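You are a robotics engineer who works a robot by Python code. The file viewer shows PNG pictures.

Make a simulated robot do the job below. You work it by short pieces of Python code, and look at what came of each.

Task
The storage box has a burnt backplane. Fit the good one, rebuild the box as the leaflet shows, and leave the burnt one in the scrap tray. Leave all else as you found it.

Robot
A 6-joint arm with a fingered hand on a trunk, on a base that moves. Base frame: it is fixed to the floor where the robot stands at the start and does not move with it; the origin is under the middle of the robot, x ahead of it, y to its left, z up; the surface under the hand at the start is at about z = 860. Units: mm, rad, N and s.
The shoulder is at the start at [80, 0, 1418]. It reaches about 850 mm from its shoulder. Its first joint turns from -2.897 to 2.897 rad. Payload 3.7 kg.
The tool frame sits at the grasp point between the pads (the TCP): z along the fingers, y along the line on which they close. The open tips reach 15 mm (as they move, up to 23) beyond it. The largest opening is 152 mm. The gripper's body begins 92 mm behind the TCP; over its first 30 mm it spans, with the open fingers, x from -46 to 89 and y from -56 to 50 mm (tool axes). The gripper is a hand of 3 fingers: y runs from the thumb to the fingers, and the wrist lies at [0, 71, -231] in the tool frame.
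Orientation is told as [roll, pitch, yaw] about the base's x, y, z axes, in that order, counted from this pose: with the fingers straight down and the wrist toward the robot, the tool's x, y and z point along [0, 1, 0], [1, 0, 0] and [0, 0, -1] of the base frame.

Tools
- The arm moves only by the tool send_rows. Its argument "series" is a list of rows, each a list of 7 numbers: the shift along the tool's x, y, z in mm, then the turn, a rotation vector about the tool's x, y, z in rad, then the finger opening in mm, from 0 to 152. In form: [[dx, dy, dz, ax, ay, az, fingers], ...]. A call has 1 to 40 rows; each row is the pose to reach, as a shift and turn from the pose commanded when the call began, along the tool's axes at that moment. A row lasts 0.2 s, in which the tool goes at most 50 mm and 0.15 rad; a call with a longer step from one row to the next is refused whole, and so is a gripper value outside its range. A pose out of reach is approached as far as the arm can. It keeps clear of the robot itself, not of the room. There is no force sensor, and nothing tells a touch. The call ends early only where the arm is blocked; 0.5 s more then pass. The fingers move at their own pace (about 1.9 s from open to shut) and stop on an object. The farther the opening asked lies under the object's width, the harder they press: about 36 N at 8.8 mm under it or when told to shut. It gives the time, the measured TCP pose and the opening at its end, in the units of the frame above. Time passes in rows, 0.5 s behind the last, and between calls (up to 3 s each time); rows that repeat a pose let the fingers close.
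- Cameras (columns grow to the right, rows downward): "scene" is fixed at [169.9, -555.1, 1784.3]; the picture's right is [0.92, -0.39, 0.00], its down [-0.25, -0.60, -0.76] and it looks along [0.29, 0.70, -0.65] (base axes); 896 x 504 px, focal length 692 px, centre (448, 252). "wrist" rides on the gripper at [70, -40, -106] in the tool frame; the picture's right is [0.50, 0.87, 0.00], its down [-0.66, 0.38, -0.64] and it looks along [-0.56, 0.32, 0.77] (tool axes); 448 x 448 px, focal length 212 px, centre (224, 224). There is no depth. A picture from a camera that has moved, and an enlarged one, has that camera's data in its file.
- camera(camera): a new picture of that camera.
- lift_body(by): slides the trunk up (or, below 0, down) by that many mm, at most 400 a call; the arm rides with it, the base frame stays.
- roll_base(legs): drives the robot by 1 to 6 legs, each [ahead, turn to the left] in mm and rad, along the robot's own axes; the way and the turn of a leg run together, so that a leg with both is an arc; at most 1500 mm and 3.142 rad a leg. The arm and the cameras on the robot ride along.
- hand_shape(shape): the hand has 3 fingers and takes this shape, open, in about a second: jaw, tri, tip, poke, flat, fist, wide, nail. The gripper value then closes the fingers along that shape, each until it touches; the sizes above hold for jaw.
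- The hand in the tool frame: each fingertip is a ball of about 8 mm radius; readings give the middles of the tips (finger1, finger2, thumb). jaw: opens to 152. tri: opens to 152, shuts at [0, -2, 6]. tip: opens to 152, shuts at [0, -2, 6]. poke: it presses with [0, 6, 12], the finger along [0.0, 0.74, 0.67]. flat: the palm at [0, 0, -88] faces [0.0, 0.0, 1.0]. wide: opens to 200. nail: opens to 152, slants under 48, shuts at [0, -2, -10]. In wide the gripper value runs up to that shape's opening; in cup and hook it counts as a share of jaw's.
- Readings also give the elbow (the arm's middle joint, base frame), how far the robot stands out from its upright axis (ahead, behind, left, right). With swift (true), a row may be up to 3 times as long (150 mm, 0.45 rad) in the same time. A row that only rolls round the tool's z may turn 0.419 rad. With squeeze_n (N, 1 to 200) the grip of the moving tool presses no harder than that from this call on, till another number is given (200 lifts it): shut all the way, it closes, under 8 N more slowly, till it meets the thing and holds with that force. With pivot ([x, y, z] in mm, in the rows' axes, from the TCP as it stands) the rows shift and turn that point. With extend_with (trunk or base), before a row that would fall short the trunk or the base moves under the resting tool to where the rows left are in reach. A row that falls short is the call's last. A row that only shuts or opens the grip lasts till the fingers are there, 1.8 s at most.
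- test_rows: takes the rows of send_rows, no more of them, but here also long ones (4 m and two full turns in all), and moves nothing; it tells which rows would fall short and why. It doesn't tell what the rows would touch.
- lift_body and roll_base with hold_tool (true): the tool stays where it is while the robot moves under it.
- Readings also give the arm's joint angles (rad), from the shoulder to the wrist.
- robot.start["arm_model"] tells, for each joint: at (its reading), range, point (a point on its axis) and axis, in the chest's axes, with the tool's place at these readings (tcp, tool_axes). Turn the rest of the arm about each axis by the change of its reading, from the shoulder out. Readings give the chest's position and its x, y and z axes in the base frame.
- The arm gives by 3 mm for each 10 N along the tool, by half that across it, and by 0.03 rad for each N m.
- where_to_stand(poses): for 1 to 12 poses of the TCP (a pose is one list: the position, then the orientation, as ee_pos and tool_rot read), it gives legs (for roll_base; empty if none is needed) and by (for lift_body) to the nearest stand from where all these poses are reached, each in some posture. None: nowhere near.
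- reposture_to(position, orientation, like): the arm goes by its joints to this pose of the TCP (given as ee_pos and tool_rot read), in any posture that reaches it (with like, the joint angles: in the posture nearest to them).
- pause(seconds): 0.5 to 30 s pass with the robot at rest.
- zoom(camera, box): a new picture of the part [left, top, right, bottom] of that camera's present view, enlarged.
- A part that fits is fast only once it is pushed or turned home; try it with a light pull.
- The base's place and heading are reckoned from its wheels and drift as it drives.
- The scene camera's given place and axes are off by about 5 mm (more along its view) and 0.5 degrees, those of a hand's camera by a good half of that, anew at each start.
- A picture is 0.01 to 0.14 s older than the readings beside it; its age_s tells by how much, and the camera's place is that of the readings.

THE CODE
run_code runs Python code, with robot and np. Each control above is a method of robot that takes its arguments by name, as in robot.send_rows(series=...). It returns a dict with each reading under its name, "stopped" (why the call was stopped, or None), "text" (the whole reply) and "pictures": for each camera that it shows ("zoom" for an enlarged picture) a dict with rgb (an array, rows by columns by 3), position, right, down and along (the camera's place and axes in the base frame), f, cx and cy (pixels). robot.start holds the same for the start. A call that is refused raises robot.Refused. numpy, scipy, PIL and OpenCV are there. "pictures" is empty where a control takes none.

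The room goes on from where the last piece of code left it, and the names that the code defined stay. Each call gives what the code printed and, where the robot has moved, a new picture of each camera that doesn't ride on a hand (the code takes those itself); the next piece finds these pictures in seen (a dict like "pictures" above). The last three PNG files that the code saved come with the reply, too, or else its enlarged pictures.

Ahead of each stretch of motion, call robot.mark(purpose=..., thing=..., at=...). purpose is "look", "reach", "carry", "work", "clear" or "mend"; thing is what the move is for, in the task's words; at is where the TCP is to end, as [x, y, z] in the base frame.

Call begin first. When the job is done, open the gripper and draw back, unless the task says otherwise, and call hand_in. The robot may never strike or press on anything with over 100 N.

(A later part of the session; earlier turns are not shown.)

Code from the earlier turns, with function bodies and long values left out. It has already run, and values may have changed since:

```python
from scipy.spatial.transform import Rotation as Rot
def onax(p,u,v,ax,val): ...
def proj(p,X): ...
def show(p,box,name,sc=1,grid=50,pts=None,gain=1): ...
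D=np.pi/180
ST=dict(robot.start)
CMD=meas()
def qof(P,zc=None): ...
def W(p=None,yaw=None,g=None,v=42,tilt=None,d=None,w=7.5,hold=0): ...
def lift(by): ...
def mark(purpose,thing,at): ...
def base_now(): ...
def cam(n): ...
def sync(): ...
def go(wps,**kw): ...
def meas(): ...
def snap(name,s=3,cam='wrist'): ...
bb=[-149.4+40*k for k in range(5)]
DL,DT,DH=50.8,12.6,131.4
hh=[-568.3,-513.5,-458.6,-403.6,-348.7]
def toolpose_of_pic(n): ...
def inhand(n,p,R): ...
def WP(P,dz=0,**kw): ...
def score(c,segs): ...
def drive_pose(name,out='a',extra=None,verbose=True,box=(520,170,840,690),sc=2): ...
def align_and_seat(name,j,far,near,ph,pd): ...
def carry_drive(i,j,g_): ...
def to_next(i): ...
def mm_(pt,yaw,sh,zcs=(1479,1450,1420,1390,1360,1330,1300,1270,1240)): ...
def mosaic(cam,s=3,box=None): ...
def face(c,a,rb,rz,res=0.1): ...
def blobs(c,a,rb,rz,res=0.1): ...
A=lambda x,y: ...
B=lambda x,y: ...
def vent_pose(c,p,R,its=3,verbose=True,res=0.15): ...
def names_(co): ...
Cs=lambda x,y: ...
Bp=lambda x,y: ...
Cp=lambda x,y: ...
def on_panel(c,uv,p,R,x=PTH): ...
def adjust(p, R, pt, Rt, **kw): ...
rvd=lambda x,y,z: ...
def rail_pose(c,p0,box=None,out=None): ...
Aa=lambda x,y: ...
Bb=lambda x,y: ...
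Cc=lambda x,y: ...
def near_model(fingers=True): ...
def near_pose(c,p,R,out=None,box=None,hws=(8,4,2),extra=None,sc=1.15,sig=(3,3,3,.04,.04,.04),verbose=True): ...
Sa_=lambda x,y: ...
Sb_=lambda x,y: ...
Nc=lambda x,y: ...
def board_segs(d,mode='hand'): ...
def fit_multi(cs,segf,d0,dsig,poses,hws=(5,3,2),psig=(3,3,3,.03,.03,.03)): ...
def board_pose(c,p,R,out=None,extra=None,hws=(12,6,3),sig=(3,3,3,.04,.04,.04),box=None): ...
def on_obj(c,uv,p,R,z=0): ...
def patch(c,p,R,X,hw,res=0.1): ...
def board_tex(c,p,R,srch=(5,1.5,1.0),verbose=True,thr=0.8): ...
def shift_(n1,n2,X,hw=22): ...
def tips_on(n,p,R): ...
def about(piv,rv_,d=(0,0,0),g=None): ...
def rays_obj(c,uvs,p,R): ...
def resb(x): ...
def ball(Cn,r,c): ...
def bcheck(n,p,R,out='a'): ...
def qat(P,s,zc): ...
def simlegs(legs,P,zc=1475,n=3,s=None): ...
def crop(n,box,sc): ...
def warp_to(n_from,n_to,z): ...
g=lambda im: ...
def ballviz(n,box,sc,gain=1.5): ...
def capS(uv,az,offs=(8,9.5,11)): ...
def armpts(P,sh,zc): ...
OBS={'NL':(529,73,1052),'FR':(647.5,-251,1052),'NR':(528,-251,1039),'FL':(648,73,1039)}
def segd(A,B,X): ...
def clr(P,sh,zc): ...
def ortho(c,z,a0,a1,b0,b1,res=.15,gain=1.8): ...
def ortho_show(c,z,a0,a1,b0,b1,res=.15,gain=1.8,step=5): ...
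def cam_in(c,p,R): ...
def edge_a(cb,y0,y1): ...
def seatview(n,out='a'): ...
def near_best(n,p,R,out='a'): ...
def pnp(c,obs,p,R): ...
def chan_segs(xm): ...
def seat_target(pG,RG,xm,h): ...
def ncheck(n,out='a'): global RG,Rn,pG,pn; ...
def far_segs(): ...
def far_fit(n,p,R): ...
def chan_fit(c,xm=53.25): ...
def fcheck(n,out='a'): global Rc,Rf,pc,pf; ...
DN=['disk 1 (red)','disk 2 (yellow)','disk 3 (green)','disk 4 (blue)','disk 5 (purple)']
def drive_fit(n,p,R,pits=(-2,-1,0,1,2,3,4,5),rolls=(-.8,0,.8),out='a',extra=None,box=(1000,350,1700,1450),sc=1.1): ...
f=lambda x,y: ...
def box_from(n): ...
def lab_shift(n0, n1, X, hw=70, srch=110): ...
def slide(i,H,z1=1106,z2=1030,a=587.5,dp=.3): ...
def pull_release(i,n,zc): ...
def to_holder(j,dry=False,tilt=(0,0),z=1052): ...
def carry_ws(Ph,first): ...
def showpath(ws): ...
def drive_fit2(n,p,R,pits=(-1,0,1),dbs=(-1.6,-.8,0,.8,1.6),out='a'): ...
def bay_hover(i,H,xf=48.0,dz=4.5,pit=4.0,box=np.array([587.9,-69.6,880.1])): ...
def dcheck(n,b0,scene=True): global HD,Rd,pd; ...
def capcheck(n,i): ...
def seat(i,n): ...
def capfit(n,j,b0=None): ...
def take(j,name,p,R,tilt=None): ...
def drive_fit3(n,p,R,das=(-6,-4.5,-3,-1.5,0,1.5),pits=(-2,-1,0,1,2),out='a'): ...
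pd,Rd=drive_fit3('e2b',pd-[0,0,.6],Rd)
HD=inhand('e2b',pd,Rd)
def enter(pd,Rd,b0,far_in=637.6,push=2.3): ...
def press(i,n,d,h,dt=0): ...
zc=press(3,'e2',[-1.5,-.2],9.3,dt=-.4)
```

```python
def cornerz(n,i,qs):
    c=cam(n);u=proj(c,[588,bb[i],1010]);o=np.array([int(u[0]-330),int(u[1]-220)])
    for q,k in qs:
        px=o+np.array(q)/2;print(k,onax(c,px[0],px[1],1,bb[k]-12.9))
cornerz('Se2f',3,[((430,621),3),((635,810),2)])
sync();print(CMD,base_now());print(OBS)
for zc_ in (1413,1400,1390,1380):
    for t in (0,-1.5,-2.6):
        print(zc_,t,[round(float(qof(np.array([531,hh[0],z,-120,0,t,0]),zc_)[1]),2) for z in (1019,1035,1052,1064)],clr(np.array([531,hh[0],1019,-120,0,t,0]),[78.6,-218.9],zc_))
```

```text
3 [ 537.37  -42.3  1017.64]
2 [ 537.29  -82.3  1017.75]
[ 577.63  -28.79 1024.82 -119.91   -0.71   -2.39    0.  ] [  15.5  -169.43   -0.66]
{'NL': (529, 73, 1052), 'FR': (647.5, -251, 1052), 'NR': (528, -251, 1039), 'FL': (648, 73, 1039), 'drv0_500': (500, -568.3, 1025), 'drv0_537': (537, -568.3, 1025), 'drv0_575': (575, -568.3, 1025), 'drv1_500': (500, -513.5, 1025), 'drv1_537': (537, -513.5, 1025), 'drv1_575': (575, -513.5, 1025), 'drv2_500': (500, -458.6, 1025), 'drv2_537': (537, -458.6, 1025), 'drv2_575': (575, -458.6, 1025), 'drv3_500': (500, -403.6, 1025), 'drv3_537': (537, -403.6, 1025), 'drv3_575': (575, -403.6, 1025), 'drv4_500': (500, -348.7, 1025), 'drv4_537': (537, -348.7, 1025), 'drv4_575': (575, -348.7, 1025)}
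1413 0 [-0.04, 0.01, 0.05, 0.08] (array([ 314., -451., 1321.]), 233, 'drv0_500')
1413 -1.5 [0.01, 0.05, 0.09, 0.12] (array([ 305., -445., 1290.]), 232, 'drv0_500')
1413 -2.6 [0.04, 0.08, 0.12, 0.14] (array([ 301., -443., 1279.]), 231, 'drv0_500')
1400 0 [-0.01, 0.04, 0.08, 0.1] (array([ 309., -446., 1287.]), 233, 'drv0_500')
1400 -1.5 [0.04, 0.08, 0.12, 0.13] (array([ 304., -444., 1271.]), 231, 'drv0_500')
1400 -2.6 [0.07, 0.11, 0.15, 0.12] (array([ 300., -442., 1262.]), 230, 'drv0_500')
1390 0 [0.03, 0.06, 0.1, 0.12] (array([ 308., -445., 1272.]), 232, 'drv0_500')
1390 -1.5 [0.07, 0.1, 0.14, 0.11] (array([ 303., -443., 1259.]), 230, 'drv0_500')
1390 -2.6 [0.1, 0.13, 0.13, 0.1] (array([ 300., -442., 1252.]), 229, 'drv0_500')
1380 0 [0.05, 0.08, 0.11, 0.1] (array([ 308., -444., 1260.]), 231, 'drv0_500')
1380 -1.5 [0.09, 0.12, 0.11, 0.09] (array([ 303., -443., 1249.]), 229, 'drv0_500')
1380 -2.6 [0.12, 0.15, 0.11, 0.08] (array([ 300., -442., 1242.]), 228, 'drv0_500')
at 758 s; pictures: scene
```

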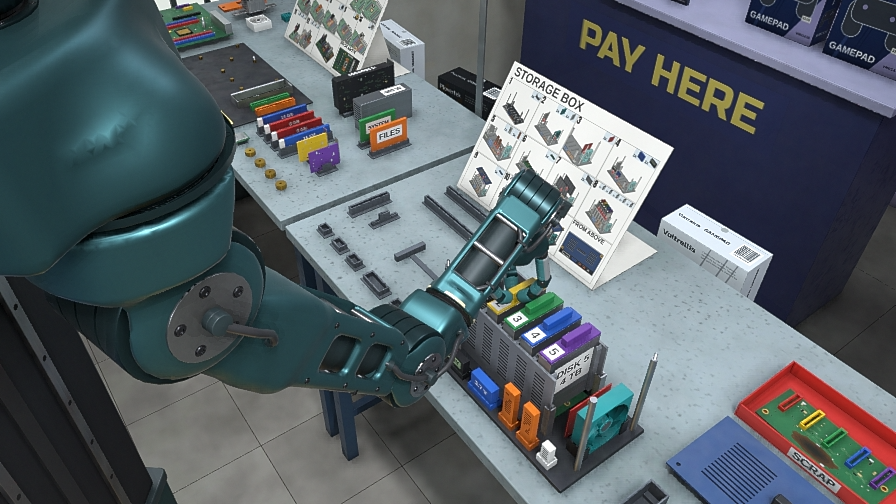

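```python
pull_release(3,'e2f',1033.3)
mark('reach',DN[0],[531,hh[0],1020])
ws=[W([CMD[0],CMD[1],1062],v=14),W([576,CMD[1]-35,1092],tilt=[0,-1],yaw=-120,v=30),W([552,-310,1096]),W([536,-520,1124]),W([532,hh[0],1136],v=25)]
go(ws)
lift(-84);sync();print(CMD)
p,R=capfit('e1a',0)
m=snap('Se1a',6,'scene');u=proj(cam('Se1a'),[588,bb[2],1010]);show(m,(u[0]-430,u[1]-320,u[0]+430,u[1]+340),'c',sc=1.5,grid=100,gain=1.3)
```

```text
rows 5 min margin 0.61 at row 3 [ 577.63  -28.79 1035.6  -119.91] q [-0.94, 0.57, 0.0, 1.35, 0.45, -1.37, 2.39] max dq 0.01
t 759.9 stop None meas [ 577.71  -28.34 1033.96 -119.98   -0.73   -2.42   15.7 ] err [ 0.08  0.46 -1.64 -0.07 -0.01 -0.03] trunk 1474.0 q [-0.942, 0.567, 0.0, 1.365, 0.454, -1.379, 2.395] tips [[11.0, 7.4, 4.7], [-10.0, 5.7, 4.0], [-0.1, -13.2, 4.2]]
px [-0.  0.] da,dz [-0.01 -0.  ] corr 1.00
rows 5 min margin 0.61 at row 0 [ 577.63  -28.79 1035.05 -119.91] q [-0.94, 0.57, 0.0, 1.37, 0.45, -1.38, 2.39] max dq 0.00
t 762.2 stop None meas [ 575.6   -28.38 1035.48 -119.89   -0.71   -2.47   27.4 ] err [-2.02  0.41  1.38  0.02 -0.   -0.08] trunk 1473.7 q [-0.942, 0.567, 0.0, 1.367, 0.454, -1.381, 2.395] tips [[18.2, 10.0, 6.0], [-18.2, 10.1, 5.9], [-0.1, -20.8, 6.0]]
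rows 19 min margin 0.05 at row 13 [ 542.26 -437.8  1113.04 -120.  ] q [-0.08, 0.77, 0.0, 1.28, 0.78, -1.96, 1.84] max dq 0.16
t 767.1 stop None meas [ 531.74 -567.7  1136.4  -119.97    0.13   -1.08   27.8 ] err [-0.26  0.6   0.4   0.03  0.13 -0.08] trunk 1474.3 q [0.119, 1.105, 0.0, 0.653, 0.723, -1.871, 1.485] tips [[18.9, 10.4, 6.4], [-19.0, 11.6, 6.1], [-0.1, -20.8, 6.0]]
t 768.7 stop None meas [ 533.04 -566.42 1053.87 -119.97    0.08   -1.14   27.8 ] err [ 1.04  1.88  1.87  0.03  0.08 -0.14] trunk 1389.5 q [0.119, 1.11, 0.0, 0.649, 0.723, -1.871, 1.485] tips [[18.9, 10.4, 6.4], [-19.0, 11.6, 6.1], [-0.1, -20.8, 6.0]]
[ 531.92 -567.41 1053.06 -120.01   -0.01   -1.     27.  ]
[ 537.29 -567.84 1006.05] [-0.   -0.01  0.12] tcp [ 533.01 -566.5  1053.94]
at 769 s; pictures: scene, a.png, c.png
```

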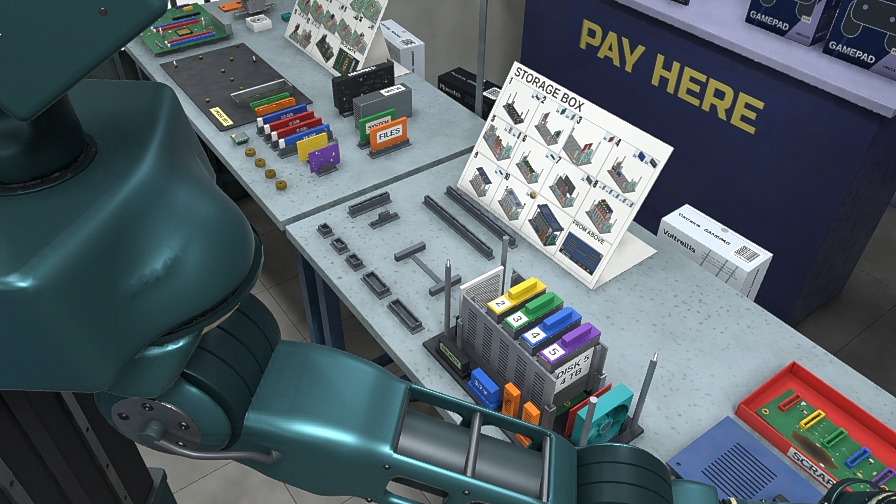

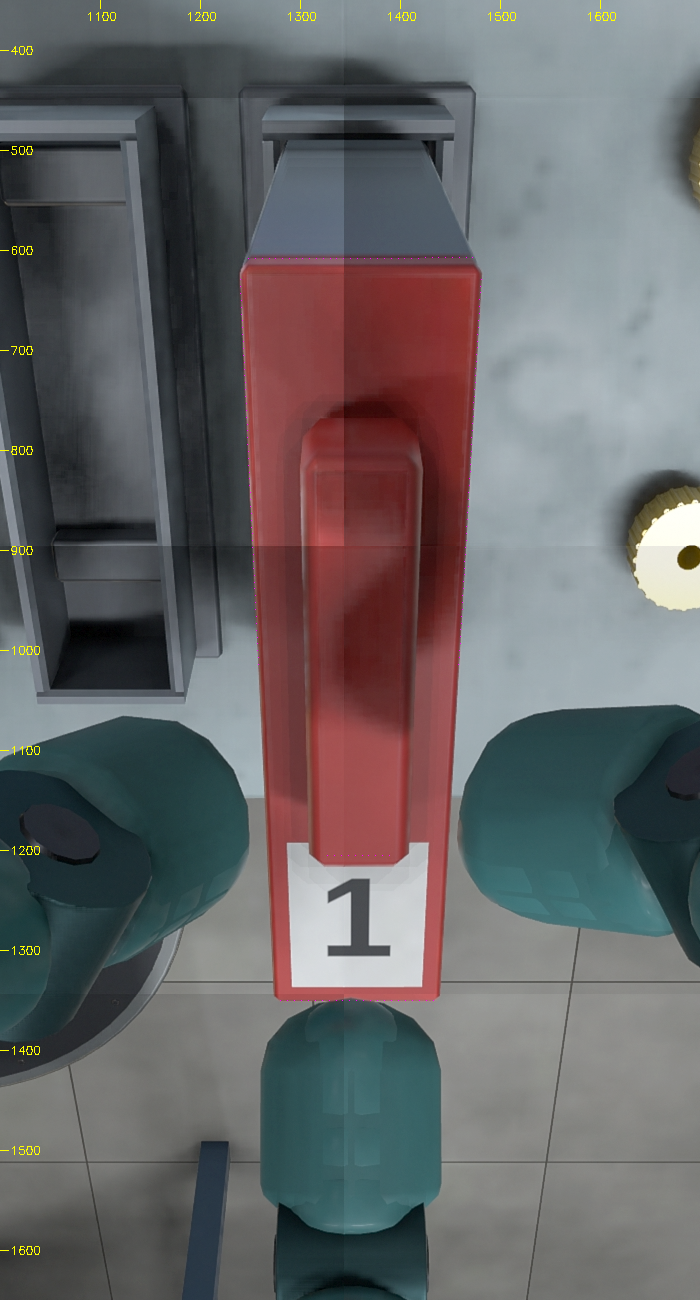

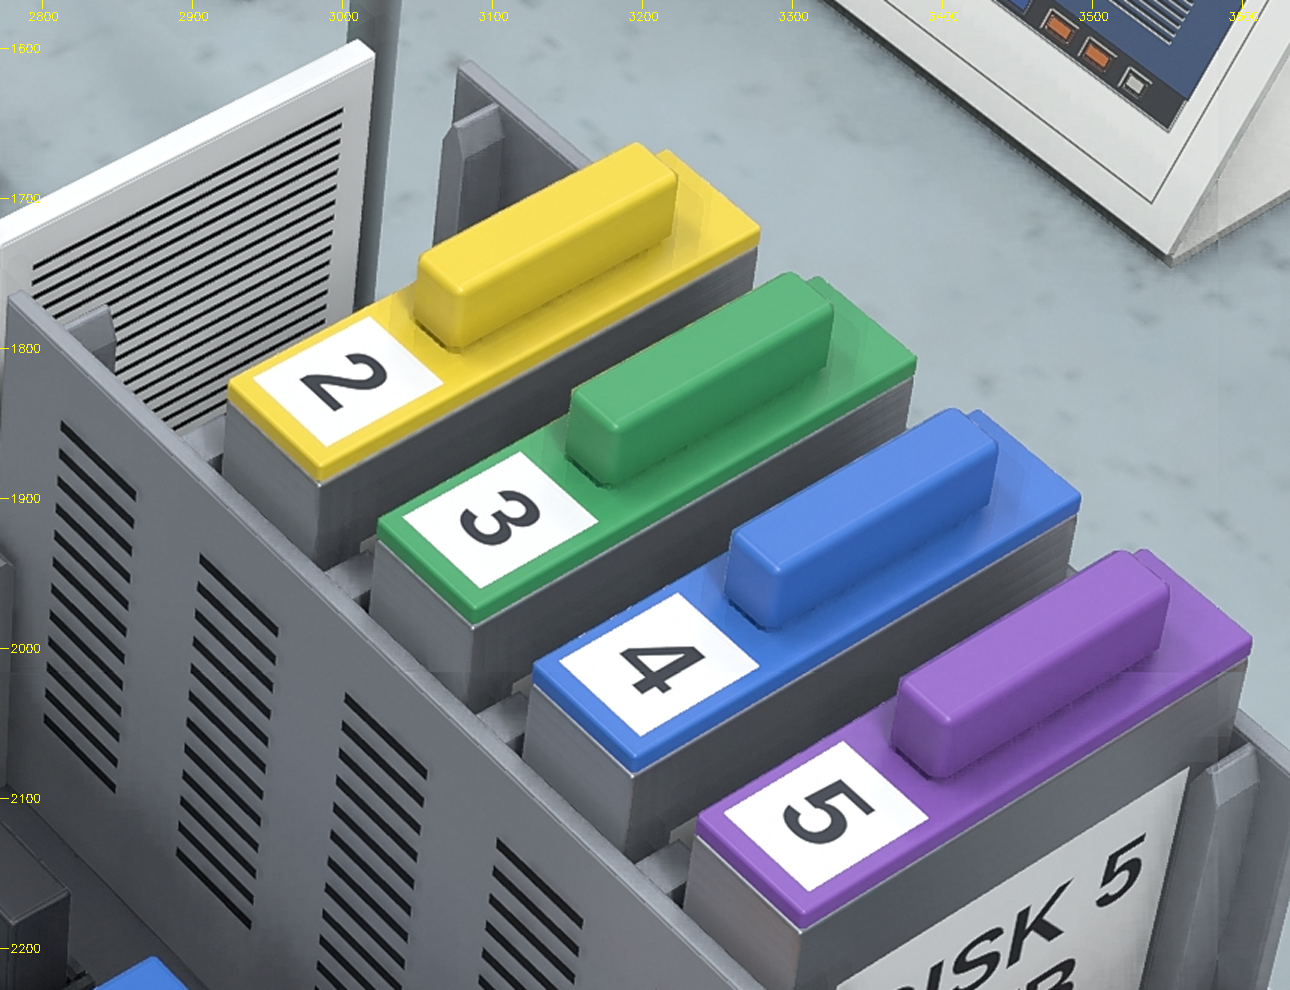

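```python
g_=take(0,'e1a',p+[-.4,0,-.4],R)
lift(1474-ST['chest position'][2]);sync();print(CMD)
snap('e1b',6);x,Rt_=toolpose_of_pic('e1b');pd,Rd=drive_fit3('e1b',x+Rt_@HD[0],Rt_@HD[1],das=(-3,-1.5,0,1.5,3,4.5),pits=(-1,0,1,2,3));HD=inhand('e1b',pd,Rd);print(HD[0],Rot.from_matrix(Rd).as_rotvec()/D, pd-x)
Ph=bay_hover(4,HD,xf=46.5);print(Ph,CMD)
ws=carry_ws(Ph,[W([548,-480,1160],yaw=-126)]);showpath(ws)
```

```text
grip at [ 530.11 -568.77 1019.77]
rows 6 min margin 0.06 at row 5 [ 530.11 -568.77 1019.77 -119.88] q [0.12, 1.11, 0.0, 0.52, 0.7, -1.78, 1.39] max dq 0.03
t 770.2 stop None meas [ 529.44 -569.   1019.96 -120.01    0.05   -1.07   27.8 ] err [-0.66 -0.23  0.2  -0.13  0.06 -0.07] trunk 1389.6 q [0.124, 1.108, 0.0, 0.522, 0.7, -1.777, 1.396] tips [[18.9, 10.4, 6.4], [-18.0, 10.6, 6.0], [-0.1, -20.8, 6.0]]
t 771.7 stop None meas [ 528.97 -569.01 1019.53 -120.05    0.08   -1.08   14.3 ] err [-1.14 -0.24 -0.24 -0.16  0.09 -0.08] trunk 1389.5 q [0.124, 1.107, 0.0, 0.525, 0.7, -1.778, 1.398] tips [[11.7, 7.1, 4.4], [-9.9, 5.5, 4.6], [0.1, -13.6, 5.1]]
[13.69 11.33 13.6 ]
rows 7 min margin 0.06 at row 0 [ 530.11 -568.77 1021.64 -119.88] q [0.12, 1.11, 0.0, 0.52, 0.7, -1.78, 1.4] max dq 0.04
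t 774.2 stop None meas [ 530.83 -567.96 1065.03 -119.96    0.05   -0.92   14.2 ] err [ 0.72  0.8   1.26 -0.08  0.06  0.07] trunk 1389.7 q [0.122, 1.107, 0.0, 0.702, 0.731, -1.911, 1.518] tips [[11.7, 7.1, 4.4], [-9.9, 5.5, 4.6], [0.1, -13.6, 5.1]]
t 775.7 stop None meas [ 530.2  -568.1  1148.18 -119.95    0.12   -0.88   14.4 ] err [ 0.09  0.67  0.11 -0.07  0.14  0.11] trunk 1474.9 q [0.122, 1.107, 0.0, 0.693, 0.73, -1.906, 1.513] tips [[11.7, 7.1, 4.4], [-10.7, 6.3, 3.7], [0.1, -13.6, 5.1]]
[ 530.38 -568.62 1148.99 -119.88   -0.02   -1.      0.  ]
fit [ 538.22 -568.59 1134.62] rot [0.39 2.17 0.24] n 136 inl 0.84 med 0.25
scores [(63, 2.2), (63, 2.2), (63, 2.2), (63, 2.2), (63, 2.2), (63, 2.2), (63, 2.2), (63, 2.2)]
[ 6.79 -3.52 13.74] [0.39 2.17 0.24] [  7.85  -0.3  -13.63]
[ 585.48   10.83 1151.09 -120.18   -0.24    0.99    0.  ] [ 530.38 -568.62 1148.99 -119.88   -0.02   -1.      0.  ]
rows 20 min margin 0.03 at row 4 [ 558.05 -405.47 1176.75 -128.93] q [-0.15, 0.81, 0.0, 1.46, 0.77, -1.98, 2.15] max dq 0.22
every row is in reach
fingertips at the last pose, as now bent (base frame): [[570.0, 143.0, 1146.0], [551.0, 150.0, 1147.0], [565.0, 166.0, 1146.0]]
[ 532.9 -556.  1150.6 -120.8   -0.    -1. ] lowest 1003.8 b -569.3 -542.5 a 485.3 587.1 0.08
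[ 539.7 -521.9 1154.8 -123.1   -0.    -1. ] lowest 1008.0 b -537.3 -506.3 a 491.6 594.3 0.05
[ 547.  -483.  1160.3 -125.6   -0.    -1. ] lowest 1013.5 b -500.5 -465.3 a 498.5 602.0 0.04
[ 552.8 -444.2 1168.  -127.4   -0.    -1. ] lowest 1021.3 b -463.3 -425.0 a 504.1 608.1 0.03
[ 558.  -405.5 1176.7 -128.9   -0.    -1. ] lowest 1030.0 b -425.9 -385.0 a 509.2 613.5 0.03
[ 563.3 -366.8 1185.4 -130.5   -0.    -1. ] lowest 1038.6 b -388.5 -345.1 a 514.3 618.8 0.03
[ 568.5 -328.  1194.1 -132.    -0.    -1. ] lowest 1047.3 b -351.1 -305.1 a 519.4 624.1 0.04
[ 573.  -288.9 1200.  -132.4   -0.    -1. ] lowest 1053.2 b -312.3 -265.6 a 524.0 628.7 0.05
[ 576.6 -249.2 1202.2 -131.4   -0.    -1. ] lowest 1055.4 b -271.7 -226.7 a 527.5 632.1 0.06
[ 578.9 -209.2 1202.7 -130.4   -0.    -0.8] lowest 1055.8 b -230.9 -187.6 a 529.5 634.0 0.07
[ 580.4 -169.3 1202.4 -129.4   -0.1   -0.5] lowest 1055.1 b -190.2 -148.5 a 530.3 634.7 0.1
[ 581.9 -129.3 1202.  -128.4   -0.1   -0.2] lowest 1054.5 b -149.4 -109.4 a 531.1 635.3 0.13
[ 583.4  -89.3 1201.6 -127.4   -0.1    0.1] lowest 1053.9 b -108.6 -70.2 a 532.0 635.9 0.16
[ 584.8  -49.3 1201.  -126.4   -0.1    0.4] lowest 1053.0 b -67.8 -31.2 a 532.8 636.4 0.21
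[ 585.4  -11.6 1197.2 -124.4   -0.2    0.8] lowest 1049.0 b -28.5 4.7 a 532.8 635.8 0.26
[ 585.5    7.8 1184.6 -122.    -0.2    1. ] lowest 1036.1 b -7.2 21.8 a 532.7 634.8 0.31
[ 585.5   10.4 1169.4 -120.5   -0.2    1. ] lowest 1020.9 b -3.2 23.2 a 533.0 634.5 0.34
[ 585.5   10.8 1160.2 -120.2   -0.2    1. ] lowest 1011.7 b -2.5 23.3 a 533.0 634.4 0.36
[ 585.5   10.8 1153.6 -120.2   -0.2    1. ] lowest 1005.1 b -2.5 23.3 a 533.0 634.4 0.37
[ 585.5   10.8 1151.1 -120.2   -0.2    1. ] lowest 1002.6 b -2.5 23.3 a 533.0 634.4 0.38
at 776 s; pictures: scene, a.png
```

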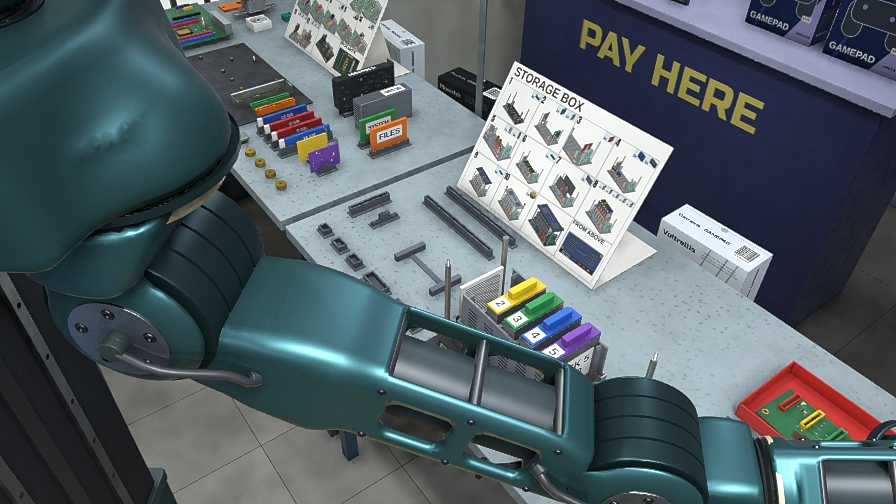

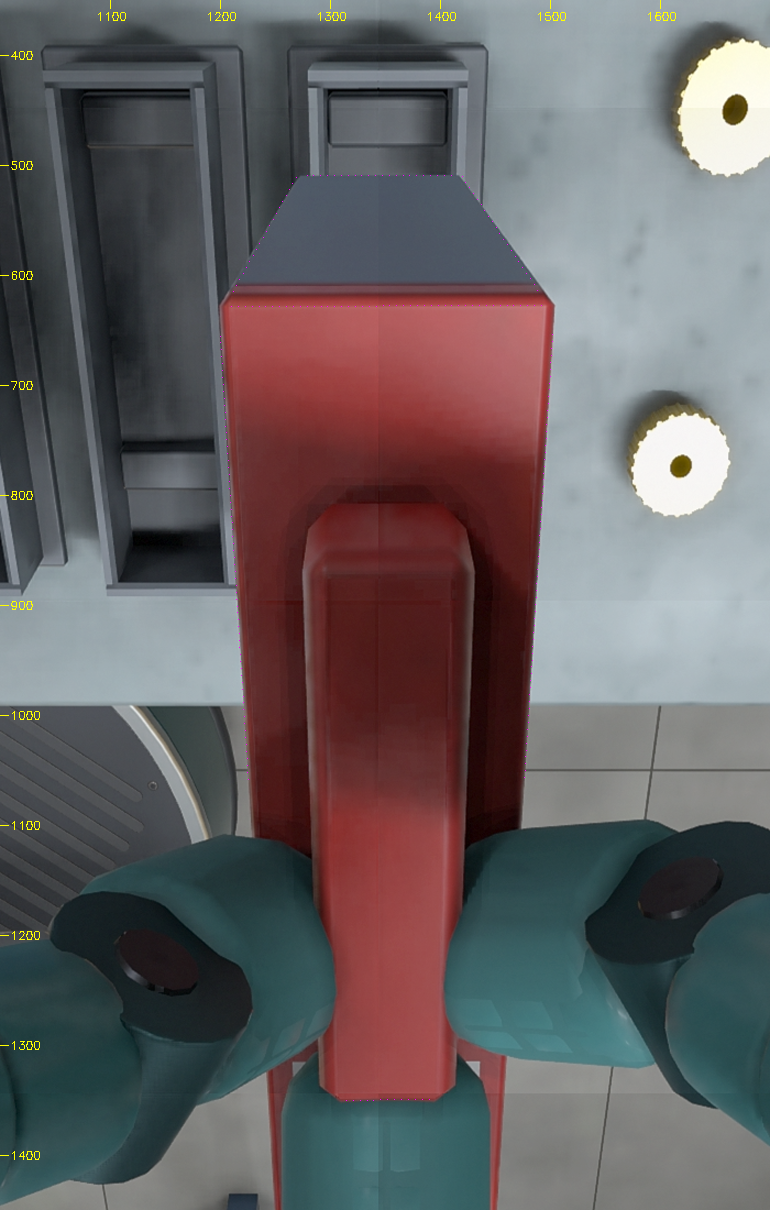

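```python
go(ws)
dcheck('e1c',bb[4])
```

```text
rows 20 min margin 0.03 at row 4 [ 558.05 -405.47 1176.75 -128.93] q [-0.15, 0.81, 0.0, 1.46, 0.77, -1.98, 2.15] max dq 0.22
t 780.2 stop None meas [ 586.36   11.79 1151.78 -120.25    0.06    0.98   14.4 ] err [ 0.88  0.96  0.69 -0.07  0.3  -0.01] trunk 1474.7 q [-1.002, 0.794, 0.0, 1.393, 0.438, -1.627, 2.592] tips [[11.7, 7.1, 4.4], [-9.3, 5.3, 4.8], [0.6, -12.4, 4.5]]
fit [ 595.1    11.07 1138.33] rot [ 0.31  3.93 -0.22] n 135 inl 0.87 med 0.24
scores [(67, 3.9), (67, 3.9), (66, 3.9), (65, 3.9), (65, 3.9), (63, 3.7), (63, 3.7), (63, 3.7)]
in hand [ 8.13 -4.19 13.04] far [ 636.78   11.62 1003.76] near [ 535.42   11.99 1010.73]
at 780 s; pictures: scene, b.png, a.png, c.png
```

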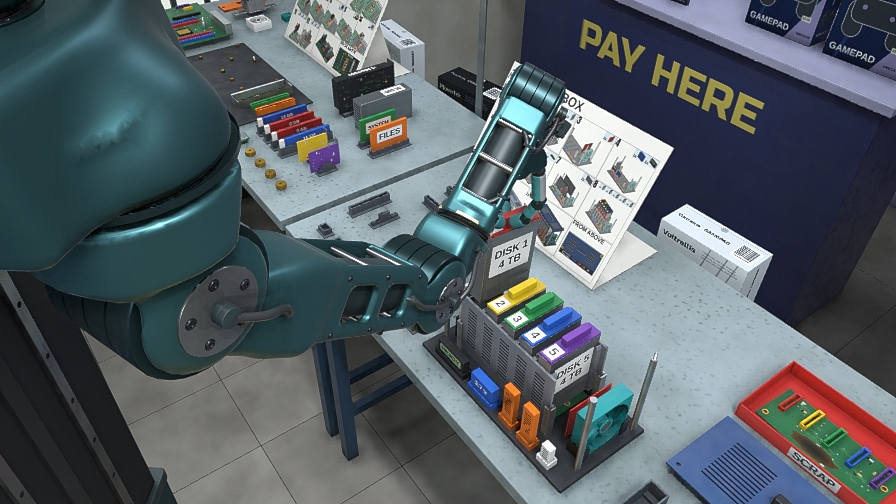

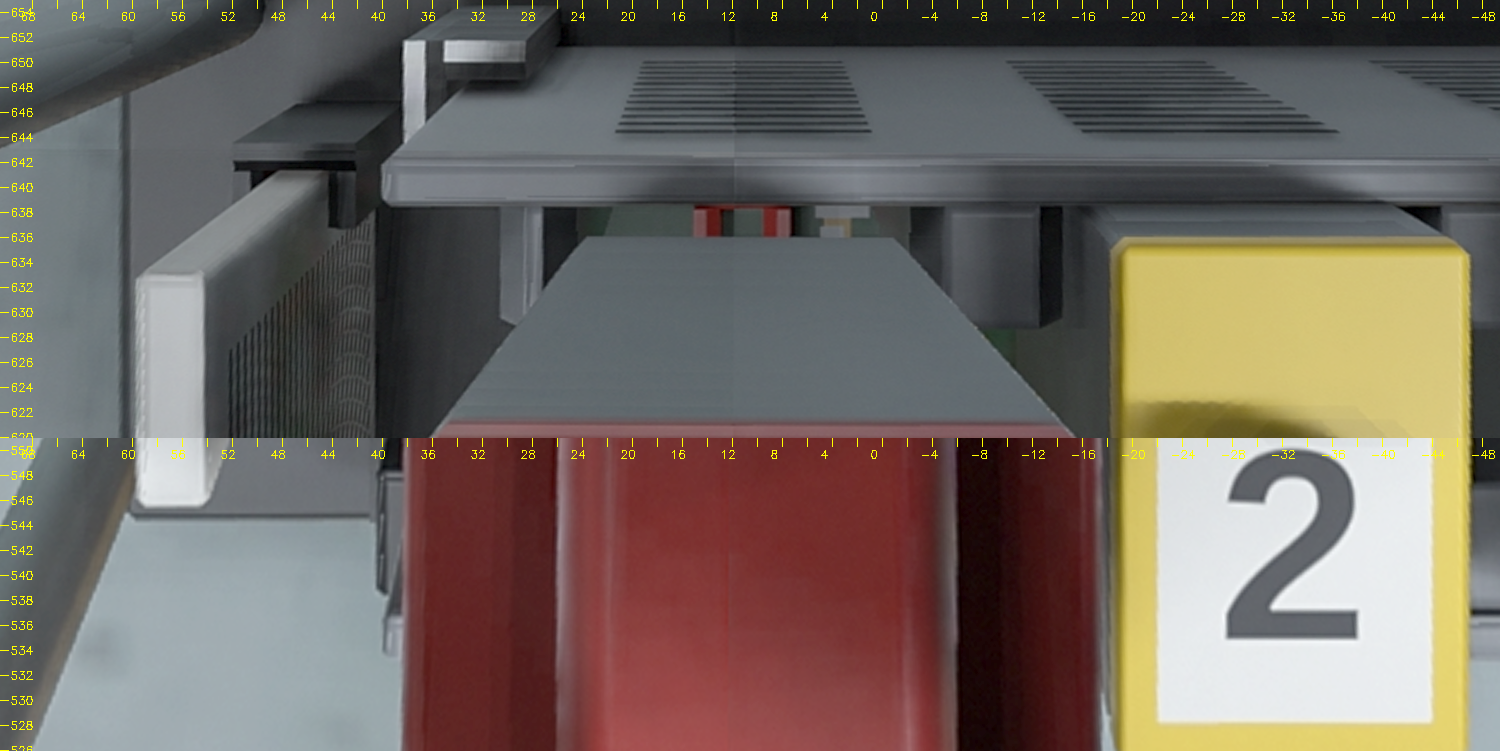

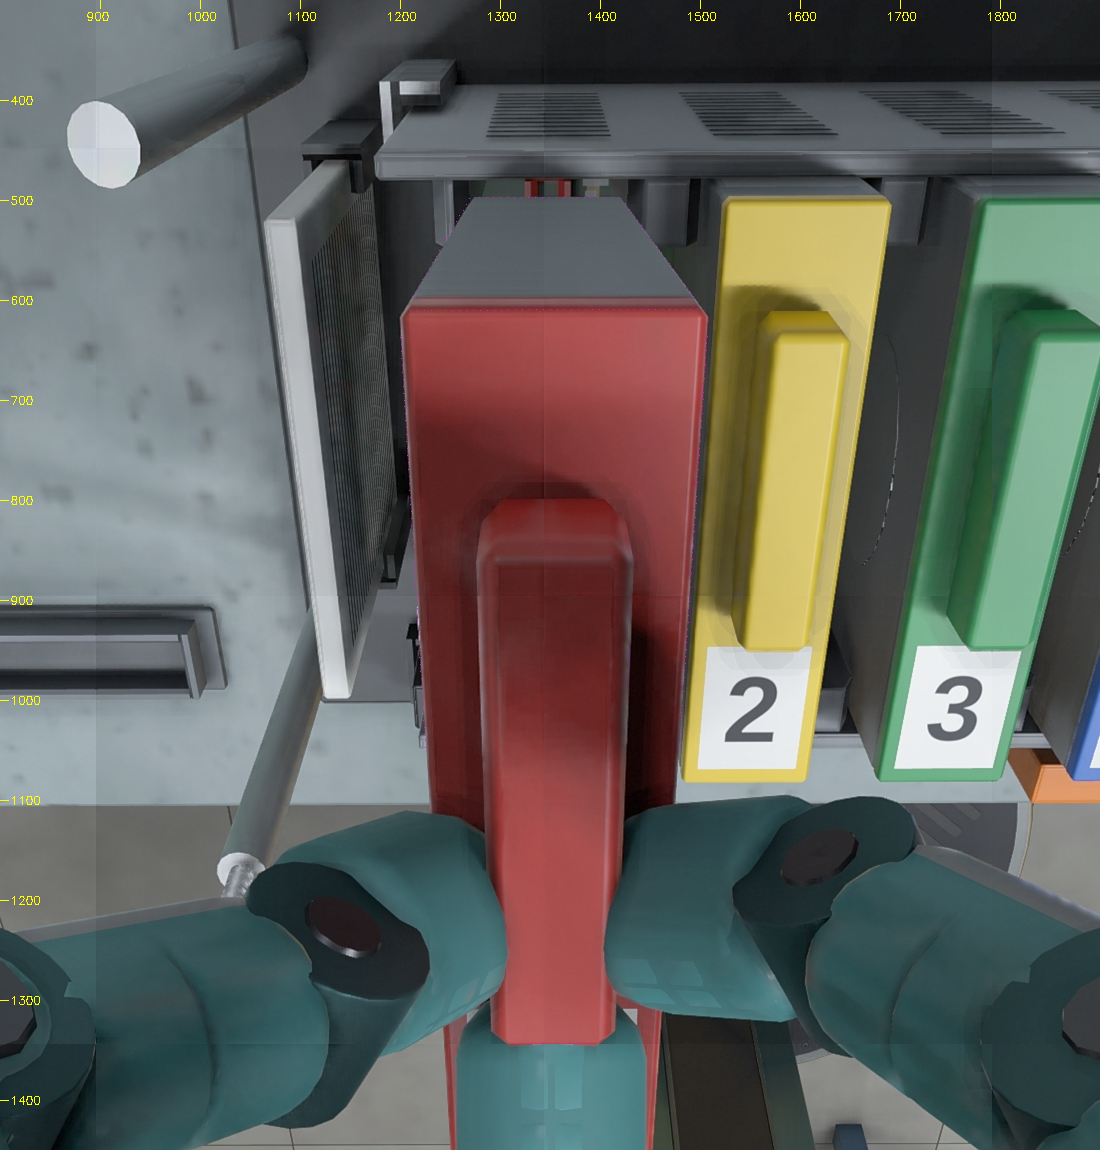

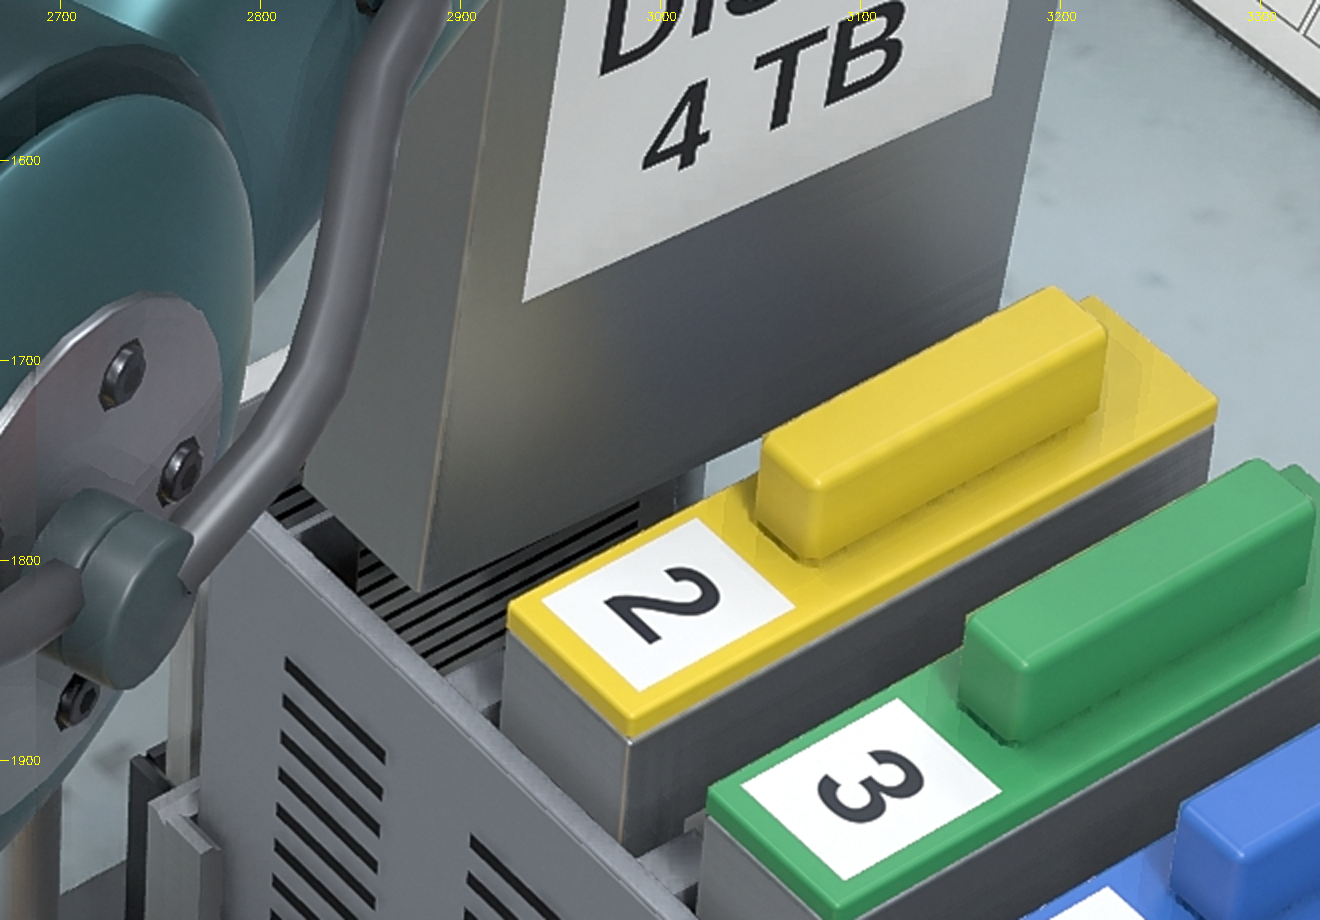

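```python
enter(pd,Rd,11.1,far_in=638.5,push=2.0)
dcheck('e1d',bb[4])
```

```text
[ 0.   -0.52 -8.76] [ 3.72 -0.52 -8.76]
rows 11 min margin 0.38 at row 0 [ 585.48   10.55 1149.45 -120.18] q [-1.0, 0.79, 0.0, 1.39, 0.43, -1.62, 2.59] max dq 0.03
t 782.9 stop None meas [ 583.2    10.66 1133.78 -120.2    -0.3    -1.     14.3 ] err [-0.51  0.35 -0.44 -0.02 -0.06  0.23] trunk 1474.7 q [-1.011, 0.74, 0.0, 1.428, 0.417, -1.583, 2.569] tips [[10.7, 6.2, 4.8], [-9.3, 5.3, 4.8], [0.6, -12.4, 4.5]]
fit [ 592.36   10.29 1121.01] rot [ 0.24  2.16 -0.13] n 135 inl 0.91 med 0.26
scores [(72, 2.2), (72, 2.2), (72, 2.2), (72, 2.2), (71, 2.2), (71, 2.2), (71, 2.2), (71, 2.2)]
in hand [ 8.08 -4.28 12.96] far [638.17  10.73 987.79] near [536.65  10.96 991.62]
at 783 s; pictures: scene, b.png, a.png, c.png
```

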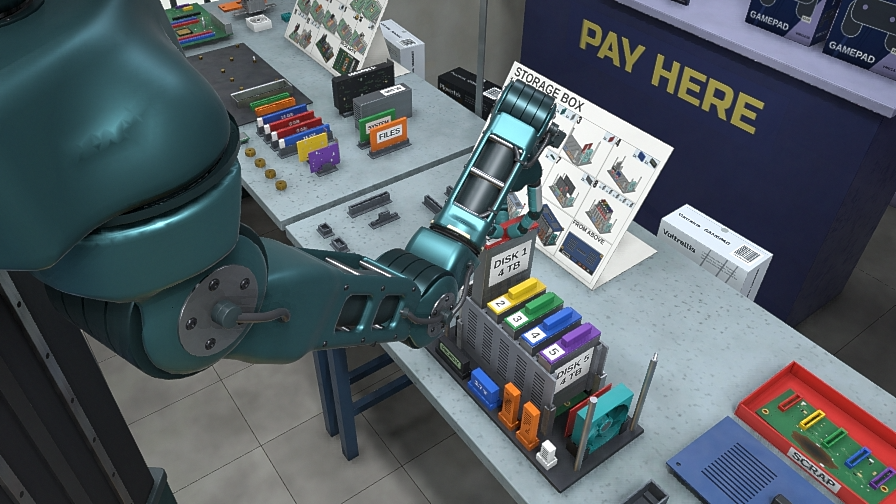

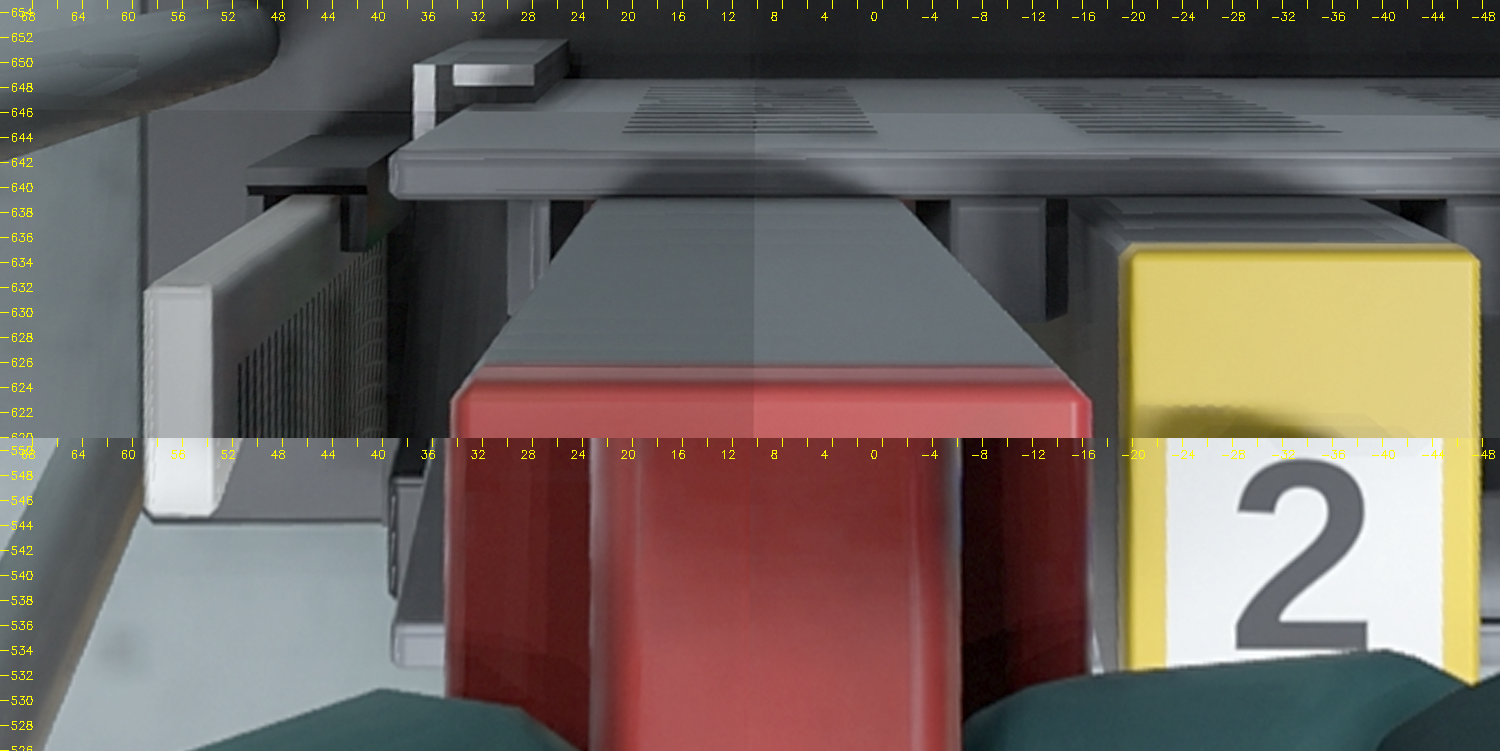

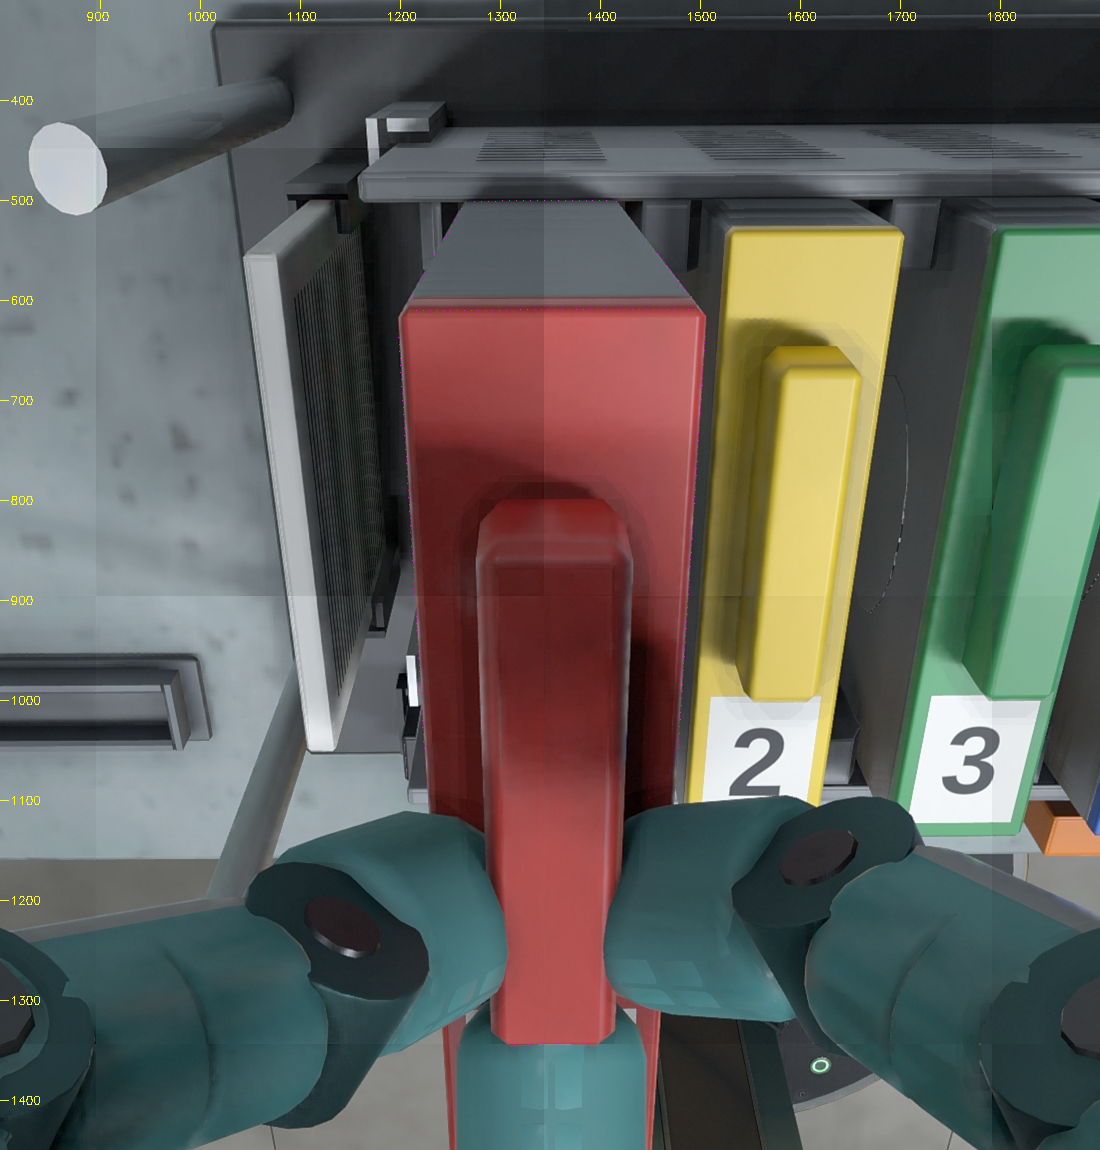

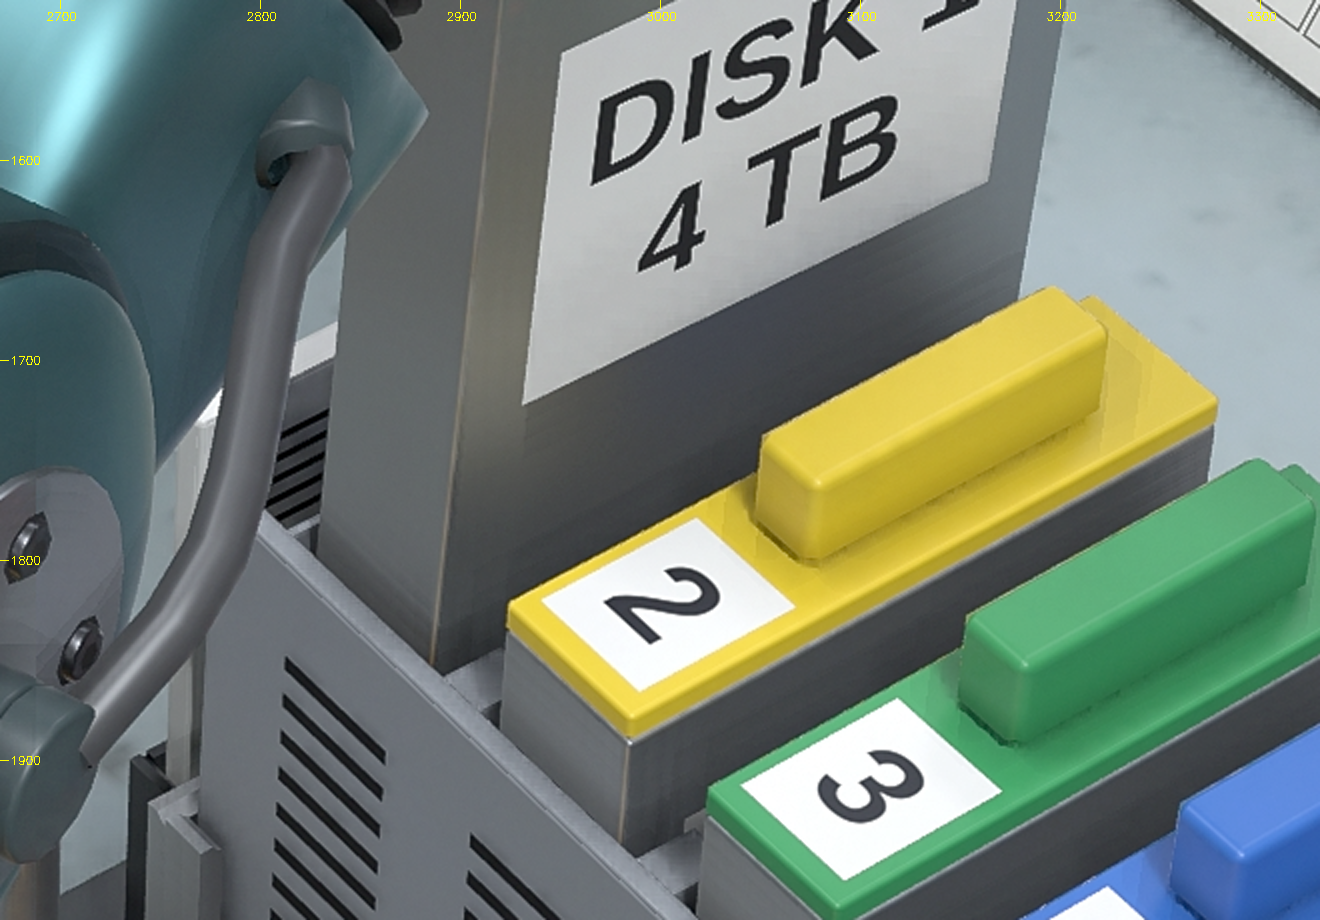

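```python
slide(4,HD,a=587.0,dp=0);p,R,rel=capcheck('e1e',4)
if abs(rel[0])<2.2 and abs(rel[1]-40)<1.4 and 7<rel[2]<12:
    zc=press(4,'e1',[np.clip(587.3-p[0],-1.2,1.2)*.7,(40-rel[1])*.5],9.0);print(zc)
```

```text
[ 577.85   11.06 1118.49 -120.08   -0.52   -2.79    0.  ] [ 577.18   11.06 1042.44 -120.08   -0.52   -3.09    0.  ]
rows 10 min margin 0.43 at row 0 [ 582.67   10.44 1131.42 -120.17] q [-1.01, 0.73, 0.0, 1.44, 0.41, -1.58, 2.56] max dq 0.04
t 785.4 stop None meas [ 576.24   10.92 1041.97 -120.19   -0.31   -2.96   14.3 ] err [-0.94 -0.15 -0.47 -0.11  0.21  0.14] trunk 1474.7 q [-1.023, 0.597, 0.0, 1.332, 0.412, -1.333, 2.464] tips [[10.7, 6.2, 4.8], [-9.3, 5.3, 4.8], [0.6, -12.4, 4.5]]
fit [ 586.27   10.56 1029.63] rot [ 0.21  0.52 -0.11] n 85 inl 0.98 med 0.20
neighbour [ 586.76  -30.59 1018.59] rel [-0.49 41.14 11.04]
rows 9 min margin 0.54 at row 0 [ 577.72   10.64 1040.95 -120.08] q [-1.02, 0.6, 0.0, 1.32, 0.41, -1.33, 2.46] max dq 0.01
t 787.7 stop None meas [ 576.87   10.87 1033.63 -120.3    -0.15   -3.28   15.  ] err [-1.03  0.38  8.19 -0.22  0.37 -0.19] trunk 1474.9 q [-1.019, 0.597, 0.0, 1.292, 0.419, -1.293, 2.443] tips [[10.7, 6.2, 4.8], [-9.4, 4.8, 3.8], [0.6, -12.4, 4.5]]
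fit [ 587.01   10.51 1021.6 ] rot [ 0.32  0.36 -0.25] n 85 inl 0.93 med 0.05
neighbour [ 586.13  -30.23 1018.95] rel [ 0.89 40.75  2.65]
px [ 3.4 21.1] da,dz [ 1.63 -8.54] corr 0.99
1033.4394573459026
at 788 s; pictures: scene, a.png, c.png
```

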